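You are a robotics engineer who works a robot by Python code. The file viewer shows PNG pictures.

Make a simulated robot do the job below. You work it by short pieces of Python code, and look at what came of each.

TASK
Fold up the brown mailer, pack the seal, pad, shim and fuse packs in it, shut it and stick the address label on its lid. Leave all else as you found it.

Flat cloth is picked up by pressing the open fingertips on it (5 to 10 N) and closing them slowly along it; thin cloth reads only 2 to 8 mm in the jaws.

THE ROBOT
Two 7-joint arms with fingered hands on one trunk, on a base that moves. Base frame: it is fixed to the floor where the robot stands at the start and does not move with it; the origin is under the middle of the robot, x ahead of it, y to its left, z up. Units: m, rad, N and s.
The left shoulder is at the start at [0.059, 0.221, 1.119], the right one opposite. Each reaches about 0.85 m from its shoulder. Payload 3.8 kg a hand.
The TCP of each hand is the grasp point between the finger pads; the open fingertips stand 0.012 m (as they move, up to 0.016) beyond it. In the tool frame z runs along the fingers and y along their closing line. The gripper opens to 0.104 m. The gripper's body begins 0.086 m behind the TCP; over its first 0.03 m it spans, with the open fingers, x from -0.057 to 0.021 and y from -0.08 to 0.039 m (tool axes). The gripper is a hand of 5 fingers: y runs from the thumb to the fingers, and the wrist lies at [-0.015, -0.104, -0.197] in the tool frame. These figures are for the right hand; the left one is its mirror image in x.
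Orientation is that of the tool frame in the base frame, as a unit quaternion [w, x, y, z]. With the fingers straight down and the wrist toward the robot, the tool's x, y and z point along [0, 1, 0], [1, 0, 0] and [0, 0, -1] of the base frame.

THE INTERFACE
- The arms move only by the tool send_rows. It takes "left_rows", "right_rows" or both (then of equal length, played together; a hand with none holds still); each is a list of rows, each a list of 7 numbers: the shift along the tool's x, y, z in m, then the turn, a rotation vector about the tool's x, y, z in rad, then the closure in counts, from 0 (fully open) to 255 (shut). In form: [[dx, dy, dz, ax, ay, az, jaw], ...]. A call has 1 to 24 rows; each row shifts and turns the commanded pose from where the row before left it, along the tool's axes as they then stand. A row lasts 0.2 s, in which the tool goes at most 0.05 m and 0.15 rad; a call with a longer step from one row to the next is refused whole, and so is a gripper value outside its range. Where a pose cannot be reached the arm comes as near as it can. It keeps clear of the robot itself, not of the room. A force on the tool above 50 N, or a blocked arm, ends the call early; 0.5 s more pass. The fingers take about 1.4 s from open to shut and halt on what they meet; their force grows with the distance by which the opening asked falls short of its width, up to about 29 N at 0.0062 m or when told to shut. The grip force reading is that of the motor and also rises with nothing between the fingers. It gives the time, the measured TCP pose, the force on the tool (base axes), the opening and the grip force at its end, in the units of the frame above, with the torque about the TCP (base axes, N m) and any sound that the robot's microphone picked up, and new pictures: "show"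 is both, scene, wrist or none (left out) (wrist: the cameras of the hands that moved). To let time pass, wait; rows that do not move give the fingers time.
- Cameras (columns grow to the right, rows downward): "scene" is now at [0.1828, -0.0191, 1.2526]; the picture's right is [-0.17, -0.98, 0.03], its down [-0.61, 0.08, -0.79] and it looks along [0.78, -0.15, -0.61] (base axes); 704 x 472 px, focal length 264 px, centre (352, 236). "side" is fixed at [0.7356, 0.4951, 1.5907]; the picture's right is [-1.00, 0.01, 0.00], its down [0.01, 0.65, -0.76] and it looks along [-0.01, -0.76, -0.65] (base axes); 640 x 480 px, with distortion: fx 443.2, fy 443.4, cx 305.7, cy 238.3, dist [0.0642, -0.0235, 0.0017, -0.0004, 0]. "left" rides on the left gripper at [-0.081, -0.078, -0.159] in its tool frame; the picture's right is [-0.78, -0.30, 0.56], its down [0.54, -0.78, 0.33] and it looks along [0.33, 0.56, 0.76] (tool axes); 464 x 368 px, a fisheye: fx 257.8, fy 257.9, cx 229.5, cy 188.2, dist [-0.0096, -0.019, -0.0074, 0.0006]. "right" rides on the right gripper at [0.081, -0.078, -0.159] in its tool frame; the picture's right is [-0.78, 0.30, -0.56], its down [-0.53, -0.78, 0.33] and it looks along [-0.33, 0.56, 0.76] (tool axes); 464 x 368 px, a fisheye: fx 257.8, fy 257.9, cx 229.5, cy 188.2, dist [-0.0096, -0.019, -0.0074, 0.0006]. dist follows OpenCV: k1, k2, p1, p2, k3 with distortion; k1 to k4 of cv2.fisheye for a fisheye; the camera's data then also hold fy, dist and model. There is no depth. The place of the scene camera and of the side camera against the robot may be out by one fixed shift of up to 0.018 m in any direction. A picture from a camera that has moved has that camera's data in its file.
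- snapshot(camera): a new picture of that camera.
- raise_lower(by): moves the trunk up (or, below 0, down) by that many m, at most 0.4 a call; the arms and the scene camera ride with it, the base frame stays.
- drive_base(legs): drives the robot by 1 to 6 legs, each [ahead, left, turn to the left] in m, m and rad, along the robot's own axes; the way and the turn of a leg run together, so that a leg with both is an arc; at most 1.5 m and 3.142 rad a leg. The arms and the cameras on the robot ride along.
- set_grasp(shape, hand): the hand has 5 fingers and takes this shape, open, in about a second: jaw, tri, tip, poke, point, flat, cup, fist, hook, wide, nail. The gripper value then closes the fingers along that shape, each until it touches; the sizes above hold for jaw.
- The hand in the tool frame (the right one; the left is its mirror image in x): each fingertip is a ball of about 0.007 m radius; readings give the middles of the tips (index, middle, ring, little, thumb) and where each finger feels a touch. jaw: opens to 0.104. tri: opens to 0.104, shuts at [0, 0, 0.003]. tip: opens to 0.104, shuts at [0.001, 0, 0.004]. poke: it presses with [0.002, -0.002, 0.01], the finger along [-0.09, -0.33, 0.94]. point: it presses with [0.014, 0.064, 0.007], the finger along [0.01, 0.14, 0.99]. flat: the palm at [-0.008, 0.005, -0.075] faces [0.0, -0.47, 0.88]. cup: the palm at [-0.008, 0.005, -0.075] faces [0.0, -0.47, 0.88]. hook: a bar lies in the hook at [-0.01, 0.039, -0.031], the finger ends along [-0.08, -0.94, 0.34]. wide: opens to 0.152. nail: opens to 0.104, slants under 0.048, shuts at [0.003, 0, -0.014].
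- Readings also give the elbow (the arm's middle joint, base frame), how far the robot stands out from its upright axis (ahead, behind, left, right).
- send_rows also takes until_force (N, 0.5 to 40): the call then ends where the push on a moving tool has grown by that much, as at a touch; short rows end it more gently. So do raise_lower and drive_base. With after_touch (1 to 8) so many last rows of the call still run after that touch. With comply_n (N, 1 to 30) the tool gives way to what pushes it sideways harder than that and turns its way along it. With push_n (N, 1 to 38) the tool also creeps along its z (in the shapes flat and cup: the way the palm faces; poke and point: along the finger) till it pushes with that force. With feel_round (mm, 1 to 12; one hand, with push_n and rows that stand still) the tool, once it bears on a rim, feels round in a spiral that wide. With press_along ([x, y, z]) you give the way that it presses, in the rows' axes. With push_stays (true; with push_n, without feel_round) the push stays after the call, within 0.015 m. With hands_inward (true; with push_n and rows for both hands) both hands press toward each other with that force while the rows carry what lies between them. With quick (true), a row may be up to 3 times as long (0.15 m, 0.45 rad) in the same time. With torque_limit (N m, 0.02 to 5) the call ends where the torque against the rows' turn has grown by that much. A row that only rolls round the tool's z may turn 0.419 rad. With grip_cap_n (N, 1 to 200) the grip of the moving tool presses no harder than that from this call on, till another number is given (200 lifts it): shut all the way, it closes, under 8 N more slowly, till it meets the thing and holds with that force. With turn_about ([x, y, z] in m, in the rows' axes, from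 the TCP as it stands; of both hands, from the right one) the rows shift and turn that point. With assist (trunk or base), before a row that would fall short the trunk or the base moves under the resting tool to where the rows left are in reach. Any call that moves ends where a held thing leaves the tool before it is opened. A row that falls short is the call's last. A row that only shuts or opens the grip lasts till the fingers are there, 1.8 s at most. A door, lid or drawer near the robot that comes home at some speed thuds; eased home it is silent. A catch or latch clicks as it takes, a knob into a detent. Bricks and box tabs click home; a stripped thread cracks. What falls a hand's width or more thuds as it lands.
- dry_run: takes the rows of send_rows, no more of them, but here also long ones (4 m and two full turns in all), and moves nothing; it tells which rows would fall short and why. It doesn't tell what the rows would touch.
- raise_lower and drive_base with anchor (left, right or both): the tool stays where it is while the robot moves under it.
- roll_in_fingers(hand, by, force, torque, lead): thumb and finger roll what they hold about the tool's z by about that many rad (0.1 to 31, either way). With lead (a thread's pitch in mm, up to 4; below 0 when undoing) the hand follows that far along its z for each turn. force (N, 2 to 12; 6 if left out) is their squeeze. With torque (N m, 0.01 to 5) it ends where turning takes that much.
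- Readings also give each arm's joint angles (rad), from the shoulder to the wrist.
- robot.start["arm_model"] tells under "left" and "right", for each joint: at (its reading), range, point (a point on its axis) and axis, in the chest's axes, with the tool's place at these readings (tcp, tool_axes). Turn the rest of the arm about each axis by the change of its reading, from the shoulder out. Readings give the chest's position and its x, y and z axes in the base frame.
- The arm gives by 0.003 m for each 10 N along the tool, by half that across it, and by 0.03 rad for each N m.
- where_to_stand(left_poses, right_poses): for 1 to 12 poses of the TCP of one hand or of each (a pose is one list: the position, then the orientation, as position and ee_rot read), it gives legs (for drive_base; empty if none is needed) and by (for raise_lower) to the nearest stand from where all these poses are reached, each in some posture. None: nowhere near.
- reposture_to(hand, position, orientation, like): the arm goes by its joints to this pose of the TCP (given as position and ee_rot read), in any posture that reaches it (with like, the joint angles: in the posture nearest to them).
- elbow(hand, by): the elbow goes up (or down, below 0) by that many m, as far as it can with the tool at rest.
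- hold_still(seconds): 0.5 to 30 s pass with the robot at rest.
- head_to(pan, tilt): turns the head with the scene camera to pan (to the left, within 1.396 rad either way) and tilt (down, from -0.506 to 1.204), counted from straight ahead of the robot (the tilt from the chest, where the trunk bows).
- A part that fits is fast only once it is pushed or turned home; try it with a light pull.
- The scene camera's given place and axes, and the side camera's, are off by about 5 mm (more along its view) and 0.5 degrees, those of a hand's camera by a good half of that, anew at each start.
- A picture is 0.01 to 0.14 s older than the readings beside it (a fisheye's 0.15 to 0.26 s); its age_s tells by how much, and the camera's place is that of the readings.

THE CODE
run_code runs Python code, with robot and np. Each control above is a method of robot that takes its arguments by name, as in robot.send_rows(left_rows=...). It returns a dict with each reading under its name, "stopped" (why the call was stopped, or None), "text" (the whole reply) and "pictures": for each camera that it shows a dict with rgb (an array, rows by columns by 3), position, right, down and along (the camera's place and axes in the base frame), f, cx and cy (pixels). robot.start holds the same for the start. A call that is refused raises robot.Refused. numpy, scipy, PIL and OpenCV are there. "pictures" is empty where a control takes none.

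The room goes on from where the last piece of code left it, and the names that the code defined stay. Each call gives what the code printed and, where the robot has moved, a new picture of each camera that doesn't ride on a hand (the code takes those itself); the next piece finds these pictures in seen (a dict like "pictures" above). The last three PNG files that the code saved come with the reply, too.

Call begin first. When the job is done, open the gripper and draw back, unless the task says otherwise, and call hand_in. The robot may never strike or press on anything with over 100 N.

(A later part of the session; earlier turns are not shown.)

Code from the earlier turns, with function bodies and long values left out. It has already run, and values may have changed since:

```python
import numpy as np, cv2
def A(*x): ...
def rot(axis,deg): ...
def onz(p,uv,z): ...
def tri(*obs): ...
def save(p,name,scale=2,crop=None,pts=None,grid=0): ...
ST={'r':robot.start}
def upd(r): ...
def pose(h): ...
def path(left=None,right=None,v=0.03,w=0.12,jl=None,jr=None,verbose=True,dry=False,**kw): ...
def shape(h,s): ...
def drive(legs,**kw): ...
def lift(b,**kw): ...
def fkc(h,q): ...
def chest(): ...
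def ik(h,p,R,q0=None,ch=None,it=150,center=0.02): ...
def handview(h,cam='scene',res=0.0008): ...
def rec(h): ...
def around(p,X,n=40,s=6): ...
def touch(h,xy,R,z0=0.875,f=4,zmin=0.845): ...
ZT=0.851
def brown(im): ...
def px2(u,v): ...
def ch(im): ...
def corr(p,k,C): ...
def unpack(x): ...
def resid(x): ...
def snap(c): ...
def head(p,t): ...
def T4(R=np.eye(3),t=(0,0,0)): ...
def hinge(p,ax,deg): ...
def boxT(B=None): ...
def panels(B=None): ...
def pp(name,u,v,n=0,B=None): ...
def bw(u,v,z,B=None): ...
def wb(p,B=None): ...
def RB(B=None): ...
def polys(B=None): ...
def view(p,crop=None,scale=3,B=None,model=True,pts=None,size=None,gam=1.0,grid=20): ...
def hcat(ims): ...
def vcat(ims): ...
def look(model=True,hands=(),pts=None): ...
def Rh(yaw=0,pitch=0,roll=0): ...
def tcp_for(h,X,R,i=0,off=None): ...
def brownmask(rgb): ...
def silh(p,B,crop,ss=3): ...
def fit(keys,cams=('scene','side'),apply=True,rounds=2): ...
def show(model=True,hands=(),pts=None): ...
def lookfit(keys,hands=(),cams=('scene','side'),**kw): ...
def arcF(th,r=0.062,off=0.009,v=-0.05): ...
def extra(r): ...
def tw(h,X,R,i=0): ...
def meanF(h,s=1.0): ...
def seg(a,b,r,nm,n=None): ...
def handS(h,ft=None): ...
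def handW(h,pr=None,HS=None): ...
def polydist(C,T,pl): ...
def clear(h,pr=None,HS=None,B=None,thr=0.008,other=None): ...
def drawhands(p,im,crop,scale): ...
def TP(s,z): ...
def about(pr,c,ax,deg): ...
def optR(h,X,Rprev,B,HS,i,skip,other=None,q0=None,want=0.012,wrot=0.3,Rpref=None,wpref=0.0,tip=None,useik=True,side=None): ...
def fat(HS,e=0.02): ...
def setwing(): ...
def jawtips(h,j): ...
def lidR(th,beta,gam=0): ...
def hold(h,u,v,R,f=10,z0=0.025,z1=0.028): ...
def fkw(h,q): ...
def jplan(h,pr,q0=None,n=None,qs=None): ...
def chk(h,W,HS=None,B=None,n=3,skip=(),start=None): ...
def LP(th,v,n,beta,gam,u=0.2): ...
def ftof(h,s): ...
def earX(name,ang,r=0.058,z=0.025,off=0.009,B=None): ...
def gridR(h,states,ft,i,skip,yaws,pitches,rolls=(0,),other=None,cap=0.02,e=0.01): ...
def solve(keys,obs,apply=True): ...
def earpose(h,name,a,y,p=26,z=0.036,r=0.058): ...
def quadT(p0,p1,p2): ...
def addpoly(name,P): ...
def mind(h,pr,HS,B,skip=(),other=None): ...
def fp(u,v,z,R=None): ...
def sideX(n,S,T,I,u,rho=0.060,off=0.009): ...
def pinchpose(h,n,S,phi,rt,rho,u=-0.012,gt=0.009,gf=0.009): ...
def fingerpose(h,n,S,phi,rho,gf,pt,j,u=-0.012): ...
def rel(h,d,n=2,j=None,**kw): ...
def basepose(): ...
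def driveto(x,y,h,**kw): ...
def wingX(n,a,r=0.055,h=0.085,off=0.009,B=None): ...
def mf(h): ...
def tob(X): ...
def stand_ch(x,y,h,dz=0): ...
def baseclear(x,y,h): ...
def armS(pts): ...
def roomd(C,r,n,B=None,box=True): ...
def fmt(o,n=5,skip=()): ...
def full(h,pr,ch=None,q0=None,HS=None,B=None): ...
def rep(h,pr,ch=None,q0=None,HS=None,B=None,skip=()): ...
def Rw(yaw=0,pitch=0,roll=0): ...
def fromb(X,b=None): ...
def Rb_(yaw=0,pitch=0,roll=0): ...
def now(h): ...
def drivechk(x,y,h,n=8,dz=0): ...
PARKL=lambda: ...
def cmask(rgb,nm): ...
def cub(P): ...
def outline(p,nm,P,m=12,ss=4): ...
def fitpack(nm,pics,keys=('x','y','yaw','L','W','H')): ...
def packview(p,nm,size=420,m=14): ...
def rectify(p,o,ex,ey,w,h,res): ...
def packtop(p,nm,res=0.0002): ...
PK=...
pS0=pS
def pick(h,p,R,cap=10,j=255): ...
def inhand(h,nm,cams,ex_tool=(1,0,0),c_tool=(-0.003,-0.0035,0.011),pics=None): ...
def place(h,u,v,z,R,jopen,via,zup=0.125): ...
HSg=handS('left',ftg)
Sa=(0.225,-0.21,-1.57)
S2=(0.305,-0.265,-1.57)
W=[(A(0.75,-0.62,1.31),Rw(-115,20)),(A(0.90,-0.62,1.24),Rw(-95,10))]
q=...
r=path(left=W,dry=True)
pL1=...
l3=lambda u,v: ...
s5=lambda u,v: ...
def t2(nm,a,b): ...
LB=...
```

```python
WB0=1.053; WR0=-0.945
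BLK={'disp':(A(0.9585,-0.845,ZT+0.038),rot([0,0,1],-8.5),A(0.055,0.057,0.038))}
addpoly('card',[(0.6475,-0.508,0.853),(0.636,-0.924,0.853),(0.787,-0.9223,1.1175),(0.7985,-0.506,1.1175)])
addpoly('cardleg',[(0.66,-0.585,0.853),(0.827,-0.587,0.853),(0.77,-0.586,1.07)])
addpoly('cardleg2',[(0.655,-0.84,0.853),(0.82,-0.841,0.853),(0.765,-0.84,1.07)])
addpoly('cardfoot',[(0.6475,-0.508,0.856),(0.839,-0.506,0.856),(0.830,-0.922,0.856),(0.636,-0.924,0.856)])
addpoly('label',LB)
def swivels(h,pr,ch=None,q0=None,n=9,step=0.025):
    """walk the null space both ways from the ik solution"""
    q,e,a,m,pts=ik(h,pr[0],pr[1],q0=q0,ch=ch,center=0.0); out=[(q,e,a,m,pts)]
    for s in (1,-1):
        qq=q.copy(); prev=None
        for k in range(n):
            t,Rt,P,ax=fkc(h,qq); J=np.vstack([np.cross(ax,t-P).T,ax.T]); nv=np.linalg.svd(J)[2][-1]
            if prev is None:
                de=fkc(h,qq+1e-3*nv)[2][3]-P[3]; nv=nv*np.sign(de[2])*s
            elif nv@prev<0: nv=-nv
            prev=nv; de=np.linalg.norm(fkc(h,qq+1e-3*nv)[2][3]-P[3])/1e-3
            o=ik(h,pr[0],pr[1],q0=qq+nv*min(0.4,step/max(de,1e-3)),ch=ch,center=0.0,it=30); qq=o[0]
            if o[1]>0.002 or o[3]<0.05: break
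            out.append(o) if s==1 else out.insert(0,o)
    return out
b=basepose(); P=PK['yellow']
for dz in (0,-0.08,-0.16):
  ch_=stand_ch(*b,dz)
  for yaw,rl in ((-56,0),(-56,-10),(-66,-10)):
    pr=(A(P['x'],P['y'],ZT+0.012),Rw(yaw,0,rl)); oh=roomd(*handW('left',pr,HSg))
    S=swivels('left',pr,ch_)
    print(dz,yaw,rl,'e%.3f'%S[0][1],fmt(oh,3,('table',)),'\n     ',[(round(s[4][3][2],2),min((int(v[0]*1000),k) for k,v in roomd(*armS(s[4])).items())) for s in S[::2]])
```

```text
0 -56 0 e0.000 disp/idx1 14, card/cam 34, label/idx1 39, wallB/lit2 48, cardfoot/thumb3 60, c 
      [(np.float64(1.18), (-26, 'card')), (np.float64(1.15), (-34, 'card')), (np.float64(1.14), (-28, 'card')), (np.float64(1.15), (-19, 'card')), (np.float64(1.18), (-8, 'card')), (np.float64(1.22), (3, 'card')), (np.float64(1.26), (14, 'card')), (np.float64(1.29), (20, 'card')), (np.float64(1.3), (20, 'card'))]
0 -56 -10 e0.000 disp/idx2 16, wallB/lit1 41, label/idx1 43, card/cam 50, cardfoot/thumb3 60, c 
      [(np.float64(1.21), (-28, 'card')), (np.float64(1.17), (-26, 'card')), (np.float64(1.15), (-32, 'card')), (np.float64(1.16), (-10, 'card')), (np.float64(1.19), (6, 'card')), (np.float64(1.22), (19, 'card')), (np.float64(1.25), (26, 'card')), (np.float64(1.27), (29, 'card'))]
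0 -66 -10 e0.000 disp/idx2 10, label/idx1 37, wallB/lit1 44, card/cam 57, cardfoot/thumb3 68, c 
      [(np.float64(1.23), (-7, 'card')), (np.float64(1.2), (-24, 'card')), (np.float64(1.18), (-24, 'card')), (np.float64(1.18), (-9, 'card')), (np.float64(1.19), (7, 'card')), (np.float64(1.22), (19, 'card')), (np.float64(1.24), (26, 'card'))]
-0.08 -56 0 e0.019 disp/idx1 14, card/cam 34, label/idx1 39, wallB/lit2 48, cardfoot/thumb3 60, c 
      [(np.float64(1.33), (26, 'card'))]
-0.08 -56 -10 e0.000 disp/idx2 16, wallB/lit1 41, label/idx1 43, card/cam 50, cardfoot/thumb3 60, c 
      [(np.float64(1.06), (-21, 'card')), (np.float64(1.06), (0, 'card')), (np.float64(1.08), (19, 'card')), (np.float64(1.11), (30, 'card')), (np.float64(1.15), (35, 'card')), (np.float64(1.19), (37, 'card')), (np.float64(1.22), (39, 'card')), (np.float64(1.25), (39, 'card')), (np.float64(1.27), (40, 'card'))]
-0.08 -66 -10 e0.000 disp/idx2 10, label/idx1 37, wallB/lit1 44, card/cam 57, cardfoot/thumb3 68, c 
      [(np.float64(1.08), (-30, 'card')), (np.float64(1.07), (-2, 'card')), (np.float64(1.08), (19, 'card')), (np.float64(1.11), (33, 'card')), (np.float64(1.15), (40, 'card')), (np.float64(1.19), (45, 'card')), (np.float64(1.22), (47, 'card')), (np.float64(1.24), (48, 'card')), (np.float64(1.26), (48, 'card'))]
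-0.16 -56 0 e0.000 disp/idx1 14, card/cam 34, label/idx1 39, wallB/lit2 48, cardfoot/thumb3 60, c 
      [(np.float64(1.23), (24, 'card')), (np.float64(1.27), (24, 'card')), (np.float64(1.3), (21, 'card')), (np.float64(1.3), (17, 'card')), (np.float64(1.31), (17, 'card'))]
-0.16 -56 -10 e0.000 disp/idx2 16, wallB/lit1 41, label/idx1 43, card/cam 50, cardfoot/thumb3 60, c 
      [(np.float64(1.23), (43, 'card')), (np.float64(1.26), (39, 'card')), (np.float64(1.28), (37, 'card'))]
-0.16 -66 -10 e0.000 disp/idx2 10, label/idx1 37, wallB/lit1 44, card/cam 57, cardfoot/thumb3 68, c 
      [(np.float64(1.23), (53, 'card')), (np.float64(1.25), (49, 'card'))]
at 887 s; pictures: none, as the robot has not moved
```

```python
R=Rw(-59,0,-9); c=A(P['x'],P['y'],ZT)-R[:,0]*0.003*A(1,1,0)
W=[(A(c[0],c[1],1.17),R,0)]
r=path(left=W,dry=True)
if 'every row' in r['text']:
    path(left=W,v=0.02); now('left'); lift(-0.08); now('left')
    for z in (1.02,0.96,0.915):
        r=path(left=[(A(c[0],c[1],z),R)],v=0.012); now('left')
        q=A(ST['r']['left_joint angles']); cp,cR=chest(); d=min(v[0] for v in roomd(*armS(fkc('left',q)[2]@cR.T+cp)).values())
        if r['stopped'] or d<0.025: break
    pL=snap('left'); pL2=pL
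    save(view(pL,(100,60,464,368),3.5,model=False,pts=np.vstack([cub(PK['yellow']),LB]),grid=50),'a.png',1)
```

```text
every row is in reach
left fingertips at the last pose, as now bent (base frame): [[0.948, -0.741, 1.168], [0.962, -0.732, 1.165], [0.977, -0.724, 1.166], [0.993, -0.717, 1.176], [0.918, -0.681, 1.168]]
L [ 0.9341 -0.7105  1.1686] err [ 0.0003 -0.0002 -0.0014] ang 0.3 F [-0.8, -1.2, 0.5] gap 0.0974 gf 0.0
left elb [0.8204, -0.2832, 1.3586] q [-0.84  1.46  0.87  1.44  1.4  -0.94  0.41] 
    hand: wallB/lit1 45, card/thumb3 110 
    arm: wallB/fore 115
chest [0.3059, -0.2418, 1.2968] [-0.367, 0.089]
left elb [0.8048, -0.3014, 1.2016] q [-0.08  1.2   0.47  1.45  1.11 -1.2   0.31] 
    hand: wallB/lit1 43, card/thumb2 102, cardleg/thumb3 145 
    arm: TUCK/elbow 102, card/fore 114, wallB/fore 115, WR/elbow 126, LID/elbow 131
L [ 0.9344 -0.7088  1.0201] err [0.0006 0.0015 0.0001] ang 0.2 F [0.2, 0.0, -0.7] gap 0.0973 gf 0.1
left elb [0.7945, -0.2956, 1.1718] q [-0.11  1.1   0.41  1.42  1.05 -1.08  0.28] 
    hand: wallB/lit1 45, card/cam 64, disp/mid3 85, label/idx3 93, cardleg/thumb3 127 
    arm: card/fore 71, TUCK/elbow 83, WR/elbow 96, LID/elbow 104, wallB/fore 116
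L [ 0.9331 -0.71    0.9604] err [-0.0007  0.0003  0.0004] ang 0.2 F [0.0, -0.2, -0.6] gap 0.0973 gf 0.0
left elb [0.7842, -0.2954, 1.1514] q [-0.08  1.03  0.31  1.35  1.01 -0.96  0.25] 
    hand: card/cam 21, disp/idx3 30, label/idx3 46, wallB/lit1 46, table/mid3 94, cardle 
    arm: card/fore 41, TUCK/elbow 75, WR/elbow 76, LID/elbow 90, cardleg/fore 116, wall
L [ 0.932  -0.711   0.9144] err [-0.0018 -0.0007 -0.0006] ang 0.5 F [-0.2, -0.5, -0.1] gap 0.0973 gf 0.0
left elb [0.7745, -0.3009, 1.1356] q [-0.04  0.97  0.25  1.27  0.99 -0.87  0.18] 
    hand: disp/idx2 9, card/cam 21, label/idx2 30, wallB/lit1 47, table/mid3 49, cardfoo 
    arm: card/fore 29, WR/elbow 61, TUCK/elbow 73, LID/elbow 83, cardleg/fore 98, wallB
at 895 s; pictures: scene, side, a.png
```

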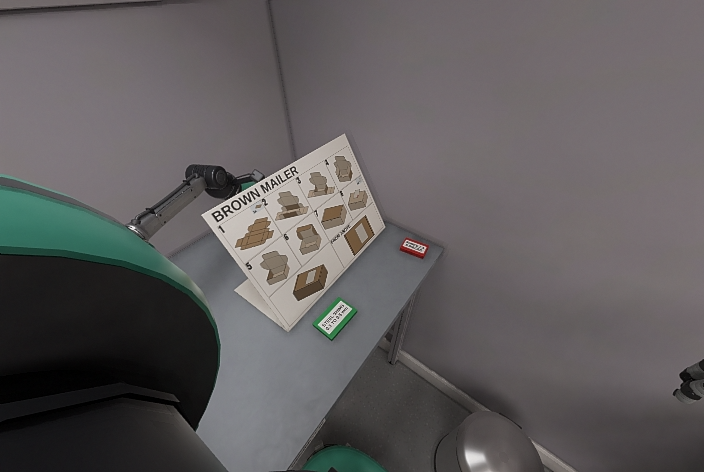

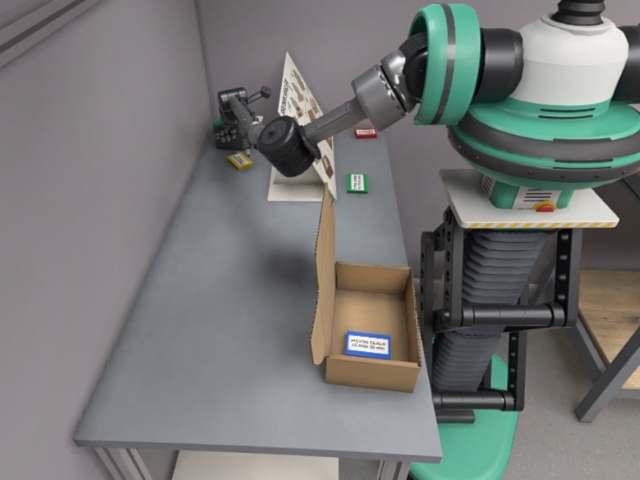

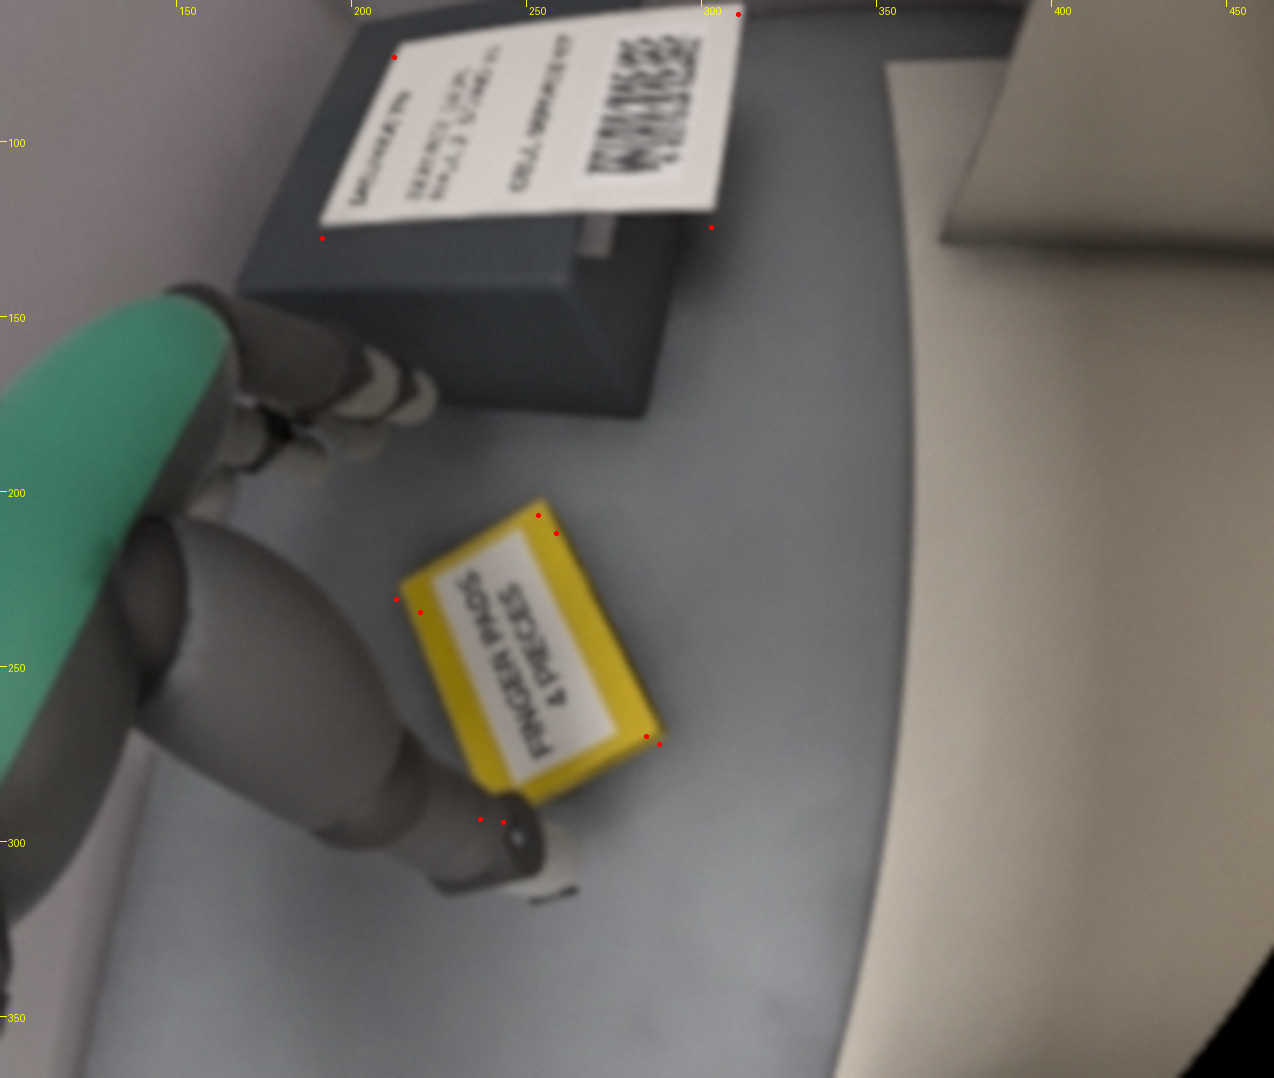

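```python
l35=lambda u,v:(100+u/3.5-.5,60+v/3.5-.5)
C3=np.array([onz(pL2,l35(*a),ZT+0.014) for a in ((541,497),(399,587),(662,728))]); print(C3,np.linalg.norm(C3[0]-C3[1]),np.linalg.norm(C3[0]-C3[2]))
cc=(C3[1]+C3[2])/2; d=C3[2]-C3[0]; print(cc,np.degrees(np.arctan2(d[1],d[0])))
LB2=np.array([tri((pL2,l35(*a)),(pS0,s5(*b)),(pL1,l3(*c_)))[0] for a,b,c_ in (((745,5),(316,381),(871,560)),((716,208),(298,437),(907,637)),((319,225),(119,431),(773,712)),((399,44),(143,374),(749,634)))]); print(LB2)
r=upd(robot.elbow(hand='left',by=0.07)); extra(r); now('left')
```

```text
[[ 0.9364 -0.7579  0.865 ]
 [ 0.977  -0.7286  0.865 ]
 [ 0.8929 -0.6957  0.865 ]] 0.0500262729268619 0.07590359618746263
[ 0.9349 -0.7122  0.865 ] 124.96346962430053
[[ 0.868  -0.871   0.932 ]
 [ 0.8759 -0.8004  0.928 ]
 [ 0.9915 -0.8161  0.9245]
 [ 0.9834 -0.8907  0.9268]]
left elb [0.8061, -0.3024, 1.2074] q [-0.09  1.28 -0.11  1.26  1.28 -0.62  0.36] 
    hand: disp/idx2 9, card/cam 21, label/idx2 29, wallB/lit1 47, table/mid3 49, cardfoo 
    arm: card/fore 47, cardleg/fore 107, TUCK/elbow 108, wallB/fore 117, WR/elbow 133,
at 898 s; pictures: scene, side
```

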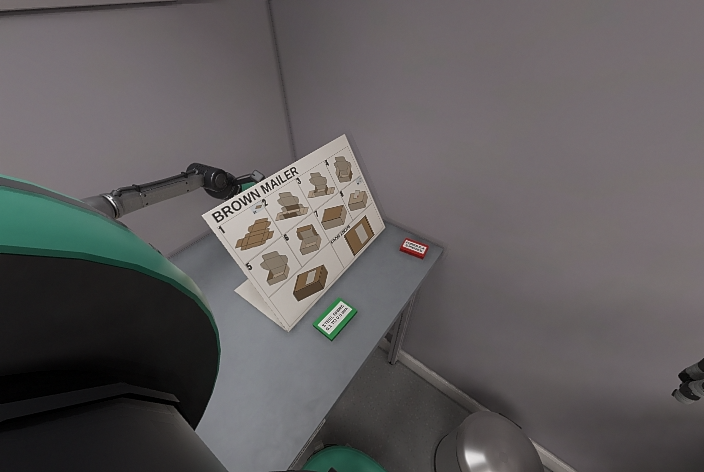

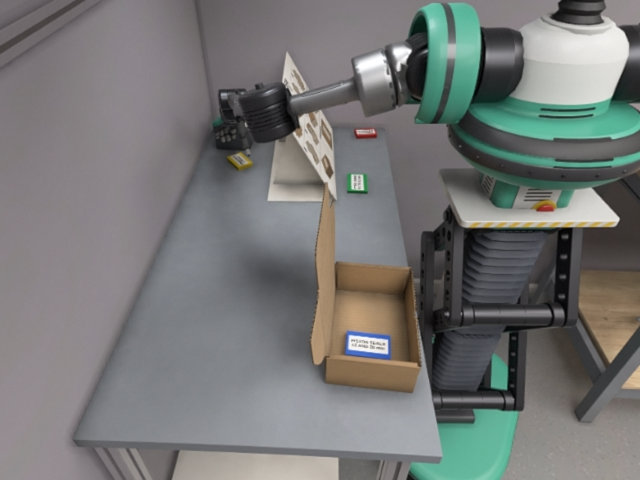

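```python
PK['yellow'].update(x=0.935,y=-0.7122,yaw=125,L=0.076,W=0.05,H=0.014); P=PK['yellow']
R=Rw(-56,0,-7); c=A(P['x'],P['y'],ZT)-R[:,0]*0.003*A(1,1,0)
path(left=[(c+A(0,0,0.05),R)],v=0.008); now('left')
pick('left',c+A(0,0,0.0125),R); now('left')
G_y=pose('left')
path(left=[(pose('left')[0]+A(0,0,0.02),R)],v=0.006); print(meanF('left',0.7))
pL=snap('left'); save(view(pL,(100,60,464,368),3,model=False,grid=50),'a.png',1)
```

```text
L [ 0.9347 -0.7126  0.8998] err [ 0.0022  0.0013 -0.0012] ang 0.3 F [-0.1, -0.7, 0.0] gap 0.0973 gf 0.0
left elb [0.7996, -0.3103, 1.194] q [ 0.01  1.23 -0.18  1.24  1.13 -0.65  0.47] 
    hand: disp/idx2 10, card/cam 26, label/idx2 31, table/mid3 34, wallB/lit1 45, cardfo 
    arm: card/fore 34, cardleg/fore 93, TUCK/elbow 108, WR/elbow 123, wallB/fore 125, L
stopped in row 6 (left hand): the force on the tool changed by as much as was asked; the commanded pose now lies on the row's line, as far along as the tool got [ 0.0017 -0.0008 -0.0002] [-1.   1.1  1.1]
L [0.9309, -0.7141, 0.8637] F [0.2, 0.4, 0.9] gap 0.072 gf 10.0 jaw q [0.066, 1.134, -0.222, 1.159, 1.08, -0.609, 0.426]
  >> left_mean force: [-0.08, -0.11, 0.76]
  >> left_touch: [[-0.0063, 0.0394, 0.004], [0.0125, 0.0404, 0.0068], [0.0279, 0.0381, 0.0], -, [0.0002, -0.0364, 0.0028]]
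  >> right_mean force: [-0.02, 0.04, 0.02]
left elb [0.789, -0.3189, 1.1691] q [ 0.07  1.13 -0.22  1.16  1.08 -0.61  0.43] 
    hand: table/mid3 0, disp/idx1 14, label/idx1 39, card/cam 40, wallB/lit1 54, cardfoo 
    arm: card/fore 26, cardleg/fore 80, TUCK/elbow 101, WR/elbow 102, LID/elbow 119, wa
  >> left_touch: [[-0.0054, 0.0373, 0.0047], [0.0107, 0.0382, 0.0038], [0.0273, 0.0379, -0.0006], -, [0.0, -0.037, 0.003]]
L [ 0.9313 -0.7133  0.8838] err [0.0004 0.0008 0.0001] ang 0.3 F [0.1, -0.7, -1.0] gap 0.0693 gf 9.9
(array([ 0.29,  0.08, -0.09]), [[-0.0051, 0.038, 0.0038], [0.0112, 0.0383, 0.0038], [0.027, 0.0377, -0.0001], None, [0.0002, -0.0371, 0.0027]])
at 910 s; pictures: scene, side, a.png
```

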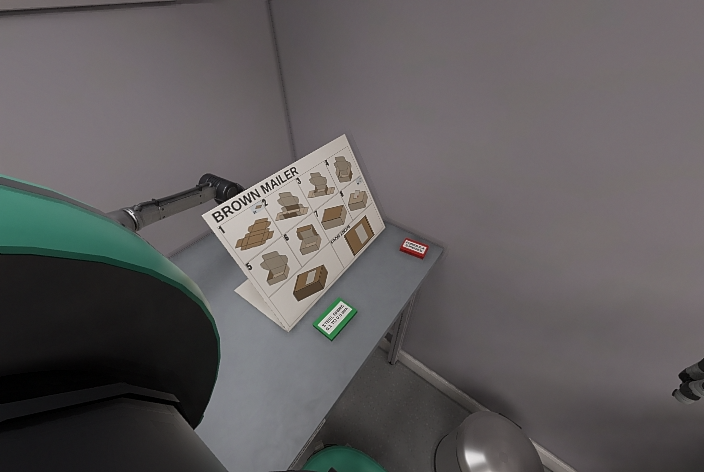

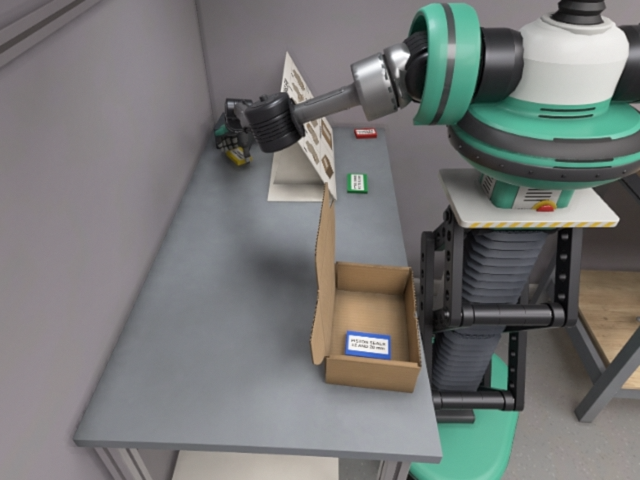

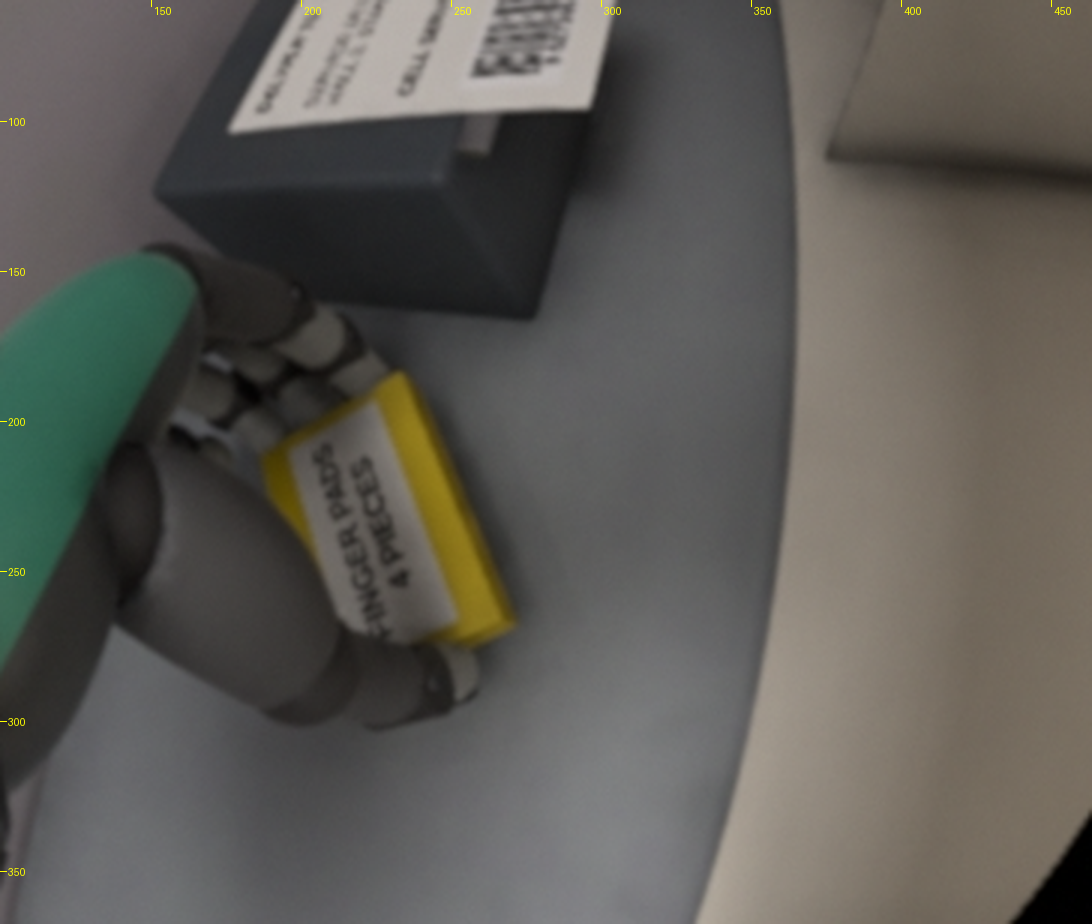

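```python
p,R=pose('left')
path(left=[(A(p[0]+0.003,p[1]+0.006,0.95),R),(A(p[0]+0.006,p[1]+0.03,1.05),R)],v=0.012); now('left')
lift(0.08); now('left')
W=[(A(0.93,-0.66,1.22),Rw(-70,0,-5)),(A(0.78,-0.65,1.25),Rw(-100,0,-5))]
q=None
for w in W: q=rep('left',w,q0=q)
r=path(left=W,dry=True)
if 'every row' in r['text']: path(left=W,v=0.02); now('left')
print(drivechk(0.225,-0.21,-1.57,n=4))
```

```text
>> left_touch: [[-0.0064, 0.0382, 0.0048], [0.0101, 0.0382, 0.0044], [0.0273, 0.0382, 0.0007], -, [-0.0004, -0.0369, 0.0029]]
L [ 0.9377 -0.6833  1.049 ] err [ 0.0003  0.0001 -0.001 ] ang 0.0 F [-0.4, 0.3, -0.8] gap 0.0713 gf 10.0
left elb [0.81, -0.2625, 1.2198] q [-0.54  1.24  0.69  1.55  1.15 -1.03  0.44] 
    hand: wallB/lit1 49, card/cam 88, disp/idx3 126, cardleg/thumb2 134, label/idx3 137 
    arm: TUCK/elbow 89, card/fore 109, wallB/fore 124, LID/elbow 127, WR/elbow 131
  >> left_touch: [[-0.0054, 0.0379, 0.0037], [0.0108, 0.0383, 0.0039], [0.0274, 0.0388, -0.0002], -, [0.0001, -0.0372, 0.0027]]
chest [0.3079, -0.2361, 1.3796] [-0.449, 0.008]
left elb [0.7822, -0.2886, 1.2321] q [-0.1   0.99  0.56  1.53  0.89 -1.26  0.28] 
    hand: wallB/lit1 49, card/thumb2 108 
    arm: TUCK/elbow 93, wallB/fore 123, LID/elbow 132, WR/elbow 133, card/fore 145
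e 0.000 a 0.0 m 0.63 q [-0.25  1.17  0.77  1.56  1.18 -1.37  0.07] elb [ 0.81 -0.27  1.28] 
    hand: wallB/palm 63, card/thumb3 146 
    arm: wallB/fore 113, TUCK/elbow 128
e 0.000 a 0.0 m 0.54 q [-0.33  1.18  0.82  1.88  1.48 -1.47 -0.09] elb [ 0.81 -0.27  1.29] 
    hand: card/mid3 118 
    arm: TUCK/elbow 127
every row is in reach
left fingertips at the last pose, as now bent (base frame): [[0.766, -0.692, 1.247], [0.782, -0.696, 1.246], [0.799, -0.698, 1.248], [0.815, -0.698, 1.259], [0.786, -0.609, 1.248]]
  >> left_touch: [[-0.0062, 0.0383, 0.0042], [0.0098, 0.0379, 0.0048], [0.0267, 0.0381, 0.0001], -, [-0.0002, -0.0373, 0.0037]]
L [ 0.781  -0.6502  1.2508] err [ 0.001  -0.0002  0.0008] ang 0.2 F [-0.5, -0.3, -1.1] gap 0.0708 gf 10.7
left elb [0.7929, -0.2881, 1.2508] q [-0.08  1.06  0.7   1.88  1.36 -1.62 -0.11] 
    hand: card/mid3 119 
    arm: TUCK/elbow 111
drive: arms TUCK/l.elbow 52, LID/l.elbow 106, WR/l.elbow 112, card/l.mid3 119 | base {'bin': 0.109, 'pedal': 0.049, 'legL': 0.135, 'shelf': 0.051, 'rack': 0.313, 'table': 0.025}
0.025
at 918 s; pictures: scene, side
```

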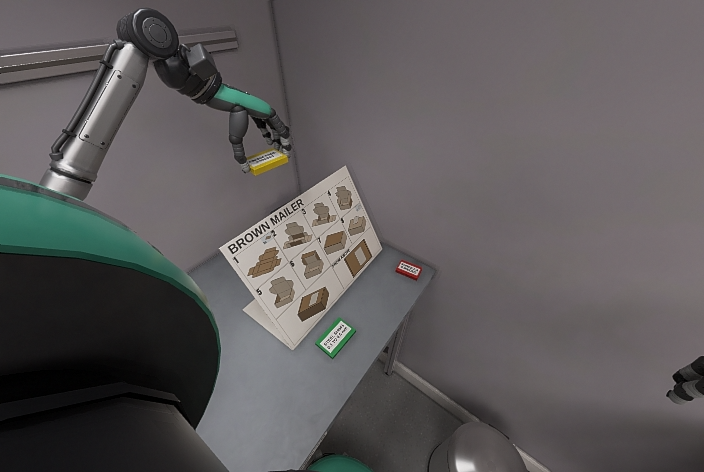

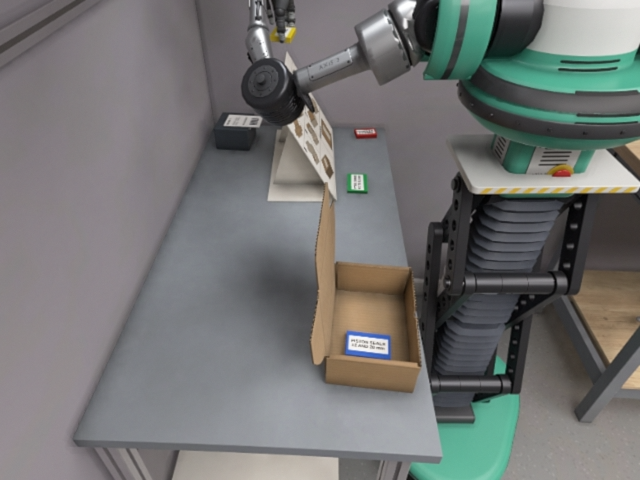

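```python
r=upd(robot.elbow(hand='left',by=0.05)); now('left')
ok=drivechk(0.225,-0.21,-1.57,n=4)>0.02
if ok:
    driveto(0.225,-0.21,-1.57)
    S3=(0.135,-0.15,-0.40)
    if drivechk(*S3,n=12)>0.03:
        driveto(*S3); head(0.2,0.85); lookfit(['x','y','yaw']); now('left')
        for yaw,u,v in ((0,-0.004,-0.048),(-10,-0.004,-0.048),(0,-0.008,-0.048)):
            pr=(bw(u,v,0.016),Rh(yaw,0,-7)); print(yaw,clear('left',pr,thr=0.02))
```

```text
left elb [0.8108, -0.2586, 1.3009] q [-0.46  1.22  0.9   1.88  1.52 -1.42 -0.09] 
    hand: card/mid3 119 
    arm: TUCK/elbow 136
drive: arms TUCK/l.elbow 84, card/l.mid3 119, LID/l.elbow 149 | base {'bin': 0.109, 'pedal': 0.049, 'legL': 0.135, 'shelf': 0.051, 'rack': 0.313, 'table': 0.025}
leg [-0.0521 -0.0842] 0.0
  >> left_touch: [[-0.0056, 0.0382, 0.0042], [0.0093, 0.0388, 0.0041], [0.0268, 0.0376, 0.0004], -, [0.0006, -0.0371, 0.0025]]
base [0.2256, -0.213, -1.57] [0.46, 0.362, 0.568, 0.539]
drive: arms TUCK/l.elbow 71, card/l.ring3 119, LID/l.elbow 143 | base {'bin': 0.13, 'pedal': 0.074, 'legL': 0.162, 'shelf': 0.122, 'rack': 0.311, 'table': 0.1}
leg [-0.1087 -0.0431] 1.17
  >> left_touch: [[-0.0059, 0.0388, 0.0037], [0.0102, 0.0382, 0.0032], [0.0271, 0.0378, -0.0002], -, [0.0002, -0.0369, 0.0034]]
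base [0.1367, -0.153, -0.432] [0.458, 0.381, 0.564, 0.542]
fit {'x': 0.6076, 'y': -0.0563, 'yaw': -6.9} cost 2213
left elb [0.3393, 0.3119, 1.2983] q [-0.45  1.22  0.9   1.88  1.52 -1.42 -0.09] 
    hand: TUCK/idx3 112 
    arm: 
0 base:mid3 0,ring3 1,idx3 2 | F:thumb2 12,thumb3 14,thumb1 16 | B:mid1 12,ring1 13,mid2 13 | table:mid3 2 | other:cam-idx2 313
-10 base:mid3 0,ring3 1,idx3 2 | F:thumb2 13,thumb3 15,thumb1 17 | B:ring1 8,ring2 9,mid1 10 | table:mid3 2 | other:cam-idx2 326
0 base:mid3 0,ring3 1,idx3 2 | F:thumb2 8,thumb3 10,thumb1 12 | B:mid1 16,ring1 17,mid2 17 | table:mid3 2 | other:cam-idx2 312
at 925 s; pictures: scene, side, a.png
```

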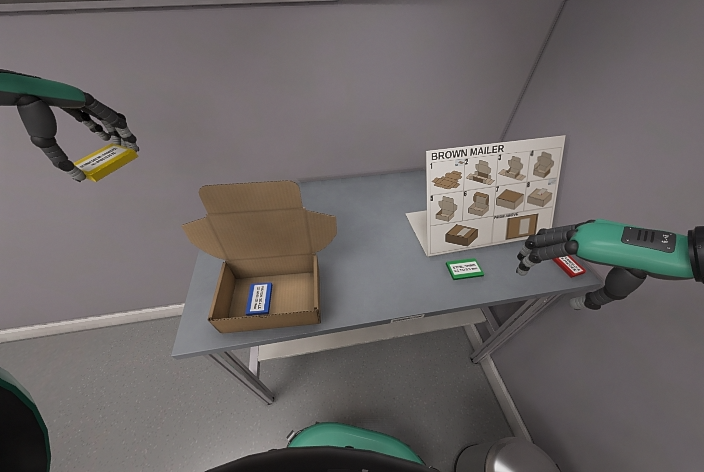

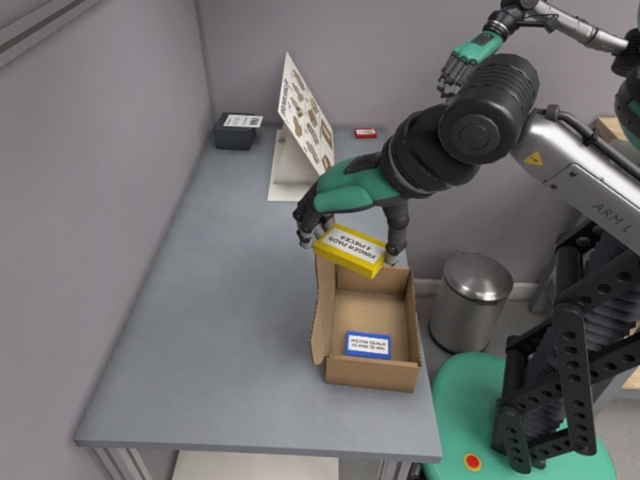

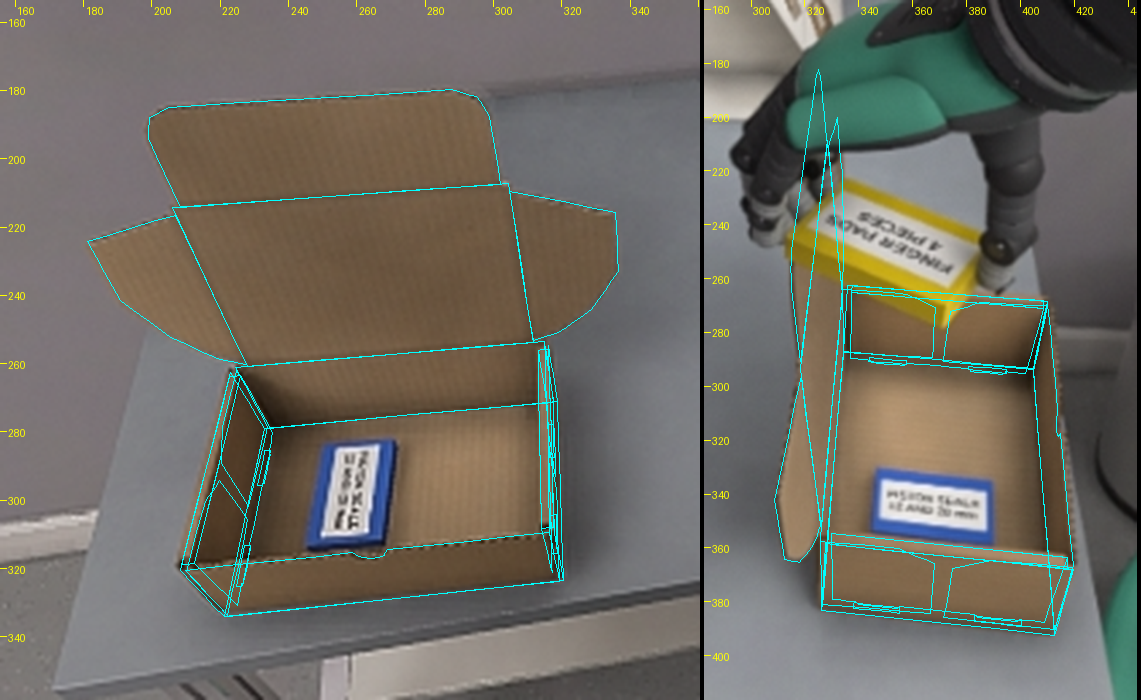

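```python
R=Rh(0,0,-7)
via=[(bw(-0.02,0.10,0.28),Rh(-20,0,-6)),(bw(-0.012,0.02,0.17),Rh(-8,0,-7))]
r=place('left',-0.003,-0.046,0.0155,R,42,via)
look(hands=('left',))
```

```text
closest: [('base', 9, 3), ('B', 11, 3), ('table', 12, 3), ('F', 13, 3), ('LID', 13, 3)]
every row is in reach
left fingertips at the last pose, as now bent (base frame): [[0.642, -0.113, 0.872], [0.645, -0.097, 0.87], [0.646, -0.08, 0.872], [0.645, -0.063, 0.882], [0.558, -0.097, 0.872]]
stopped in row 8 (left hand): the force on the tool changed by as much as was asked; the commanded pose now lies on the row's line, as far along as the tool got [-0.0049 -0.045   0.0156] [-0.5 -0.7  0.7]
L [0.5973, -0.1005, 0.8668] F [0.0, -0.8, 1.6] gap 0.0877 gf 0.0 jaw q [-0.192, 0.553, -0.337, 1.843, 0.012, -0.93, 0.944]
  >> left_mean force: [-0.17, -0.08, 1.02]
  >> left_touch: [-, [0.0157, 0.0555, 0.0122], -, -, -]
  >> right_mean force: [0.03, -0.05, -0.13]
at 938 s; pictures: scene, side, a.png, b.png
```

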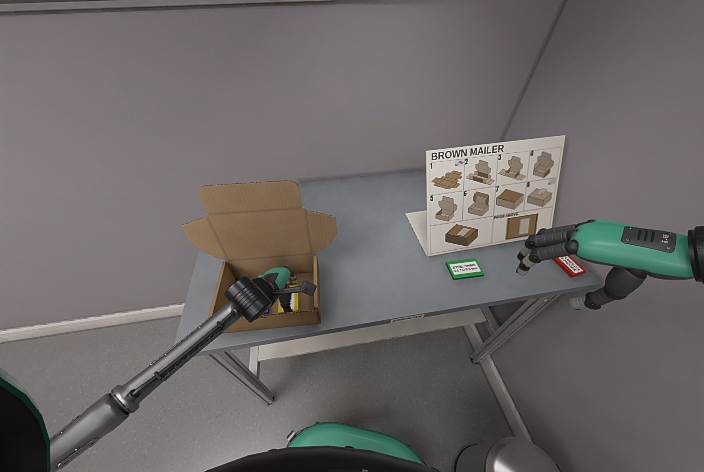

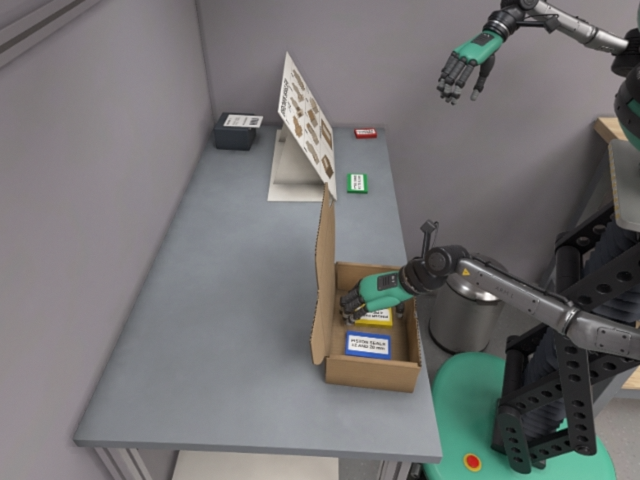

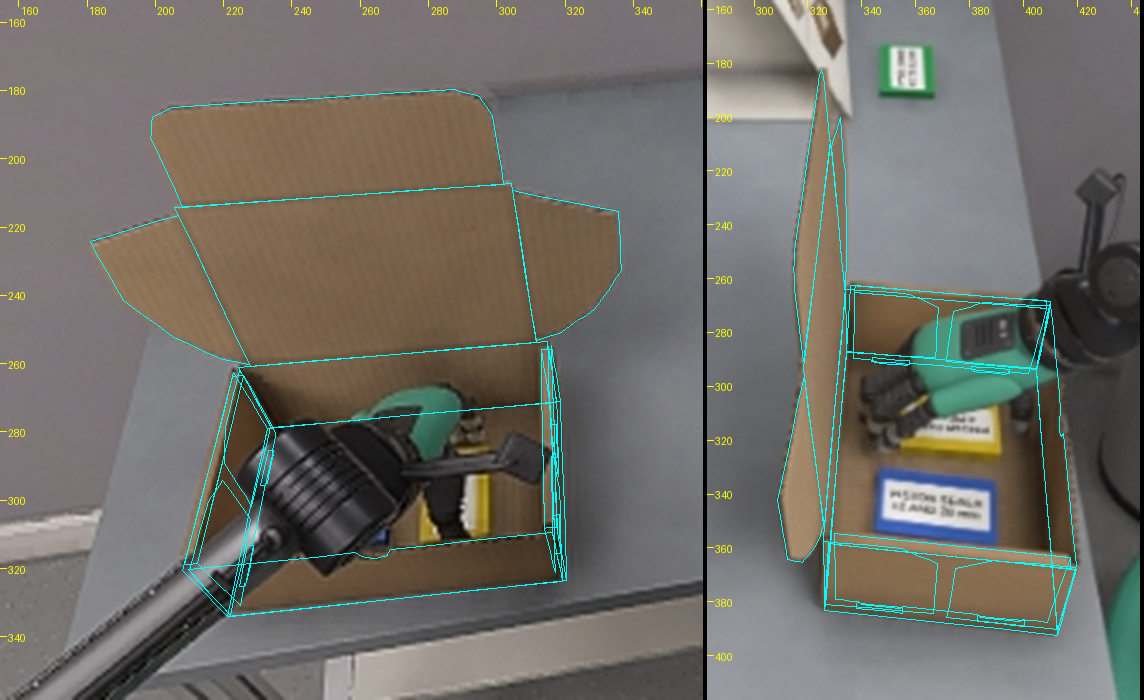

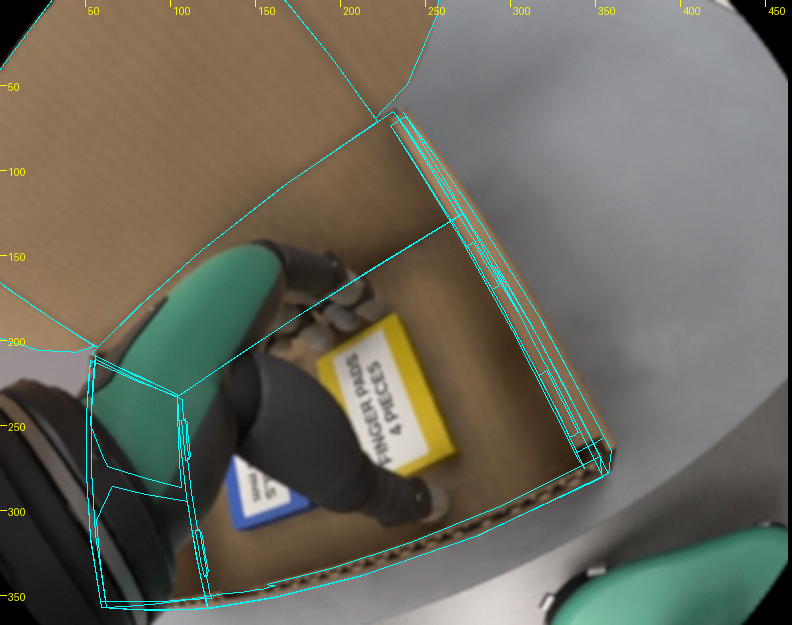

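```python
p,R=pose('left')
W=[(p+A(0,0,0.11),R),(bw(-0.03,0.04,0.2),Rh(-20,5,0)),(fromb((0.33,0.36,1.30)),Rb_(-45,25))]
chk('left',W[1:],start=W[0]); r=path(left=W,dry=True)
if 'every row' in r['text']:
    path(left=W[:1],v=0.012); path(left=W[1:],v=0.03)
    lift(-0.05); now('left'); now('right')
    pA=snap('scene'); pS=snap('side')
    PK['yellow'].update(x=bw(-0.005,-0.043,0)[0],y=bw(-0.005,-0.043,0)[1],z=0.003,yaw=-7); fitpack('yellow',[pA,pS],('x','y','yaw')); print(wb((PK['yellow']['x'],PK['yellow']['y'],ZT)))
    S1=(0.245,-0.285,-0.55)
    if drivechk(*S1)>0.025: driveto(*S1)
    P=PK['green']; R=Rw(P['yaw']+90,0); c=A(P['x'],P['y'],ZT)+R[:,0]*0.003
    W=[(c+A(-0.01,0,0.13),R,70),(c+A(0,0,0.045),R,70)]
    r=path(right=W+[(c+A(0,0,0.012),R)],dry=True)
    if 'every row' in r['text']: path(right=W,v=0.025)
    now('right'); pR=snap('right')
    save(view(pR,(60,60,400,368),3,model=False,pts=cub(PK['green']),grid=50),'a.png',1)
```

```text
closest: [('LID', 27, 0), ('TUCK', 42, 0), ('F', 59, 0), ('WL', 67, 0), ('B', 68, 0)]
every row is in reach
left fingertips at the last pose, as now bent (base frame): [[0.598, -0.012, 1.317], [0.615, -0.01, 1.319], [0.63, 0.001, 1.321], [0.64, 0.012, 1.336], [0.571, 0.077, 1.275]]
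L [ 0.5969 -0.1004  0.9762] err [-0.0004  0.0001 -0.0006] ang 0.1 F [-0.2, 0.3, -0.9] gap 0.0856 gf 0.1
L [0.5893 0.0365 1.3007] err [0.0018 0.0017 0.0007] ang 0.5 F [0.5, -0.1, -0.2] gap 0.0856 gf 0.0
chest [0.1104, -0.1388, 1.3281] [-0.399, 0.058]
left elb [0.3255, 0.2484, 1.135] q [-0.11  0.78  0.91  2.16  1.79 -1.6  -0.51] 
    hand: TUCK/ring3 141 
    arm: 
right elb [-0.041, -0.5818, 1.1624] q [-0.14  0.96  0.22  2.26  1.52 -1.26 -0.56] 
    hand:  
    arm: 
yellow {'x': 0.5799, 'y': -0.0739, 'yaw': -8.8483, 'L': 0.076, 'W': 0.05, 'H': 0.014, 'z': 0.003} rms [18.03 19.69]
[-0.0254 -0.0208  0.    ]
drive: arms TUCK/l.thumb3 64, LID/l.thumb3 135, SL/l.elbow 140, F/l.elbow 141, wallR/r.wrist 141, IL/l.elbow 142 | base {'bin': 0.065, 'pedal': 0.034, 'legL': 0.167, 'shelf': 0.091, 'rack': 0.358, 'table': 0.06}
leg [ 0.1579 -0.0651] -0.11600000000000005
base [0.2476, -0.2827, -0.55] [0.422, 0.382, 0.549, 0.541]
every row is in reach
right fingertips at the last pose, as now bent (base frame): [[0.622, -0.583, 0.858], [0.621, -0.6, 0.858], [0.619, -0.617, 0.862], [0.62, -0.632, 0.874], [0.543, -0.583, 0.859]]
R [ 0.5821 -0.5854  0.8941] err [-0.0003 -0.0003 -0.0019] ang 0.3 F [0.1, 0.0, -0.7] gap 0.0748 gf 0.0
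right elb [0.1518, -0.6233, 1.0715] q [ 0.24  0.48 -0.64  1.82  0.37 -1.08  0.25] 
    hand: card/mid2 21, cardfoot/idx3 28, table/idx3 30, cardleg/idx2 32 
    arm:
at 950 s; pictures: scene, side, a.png
```

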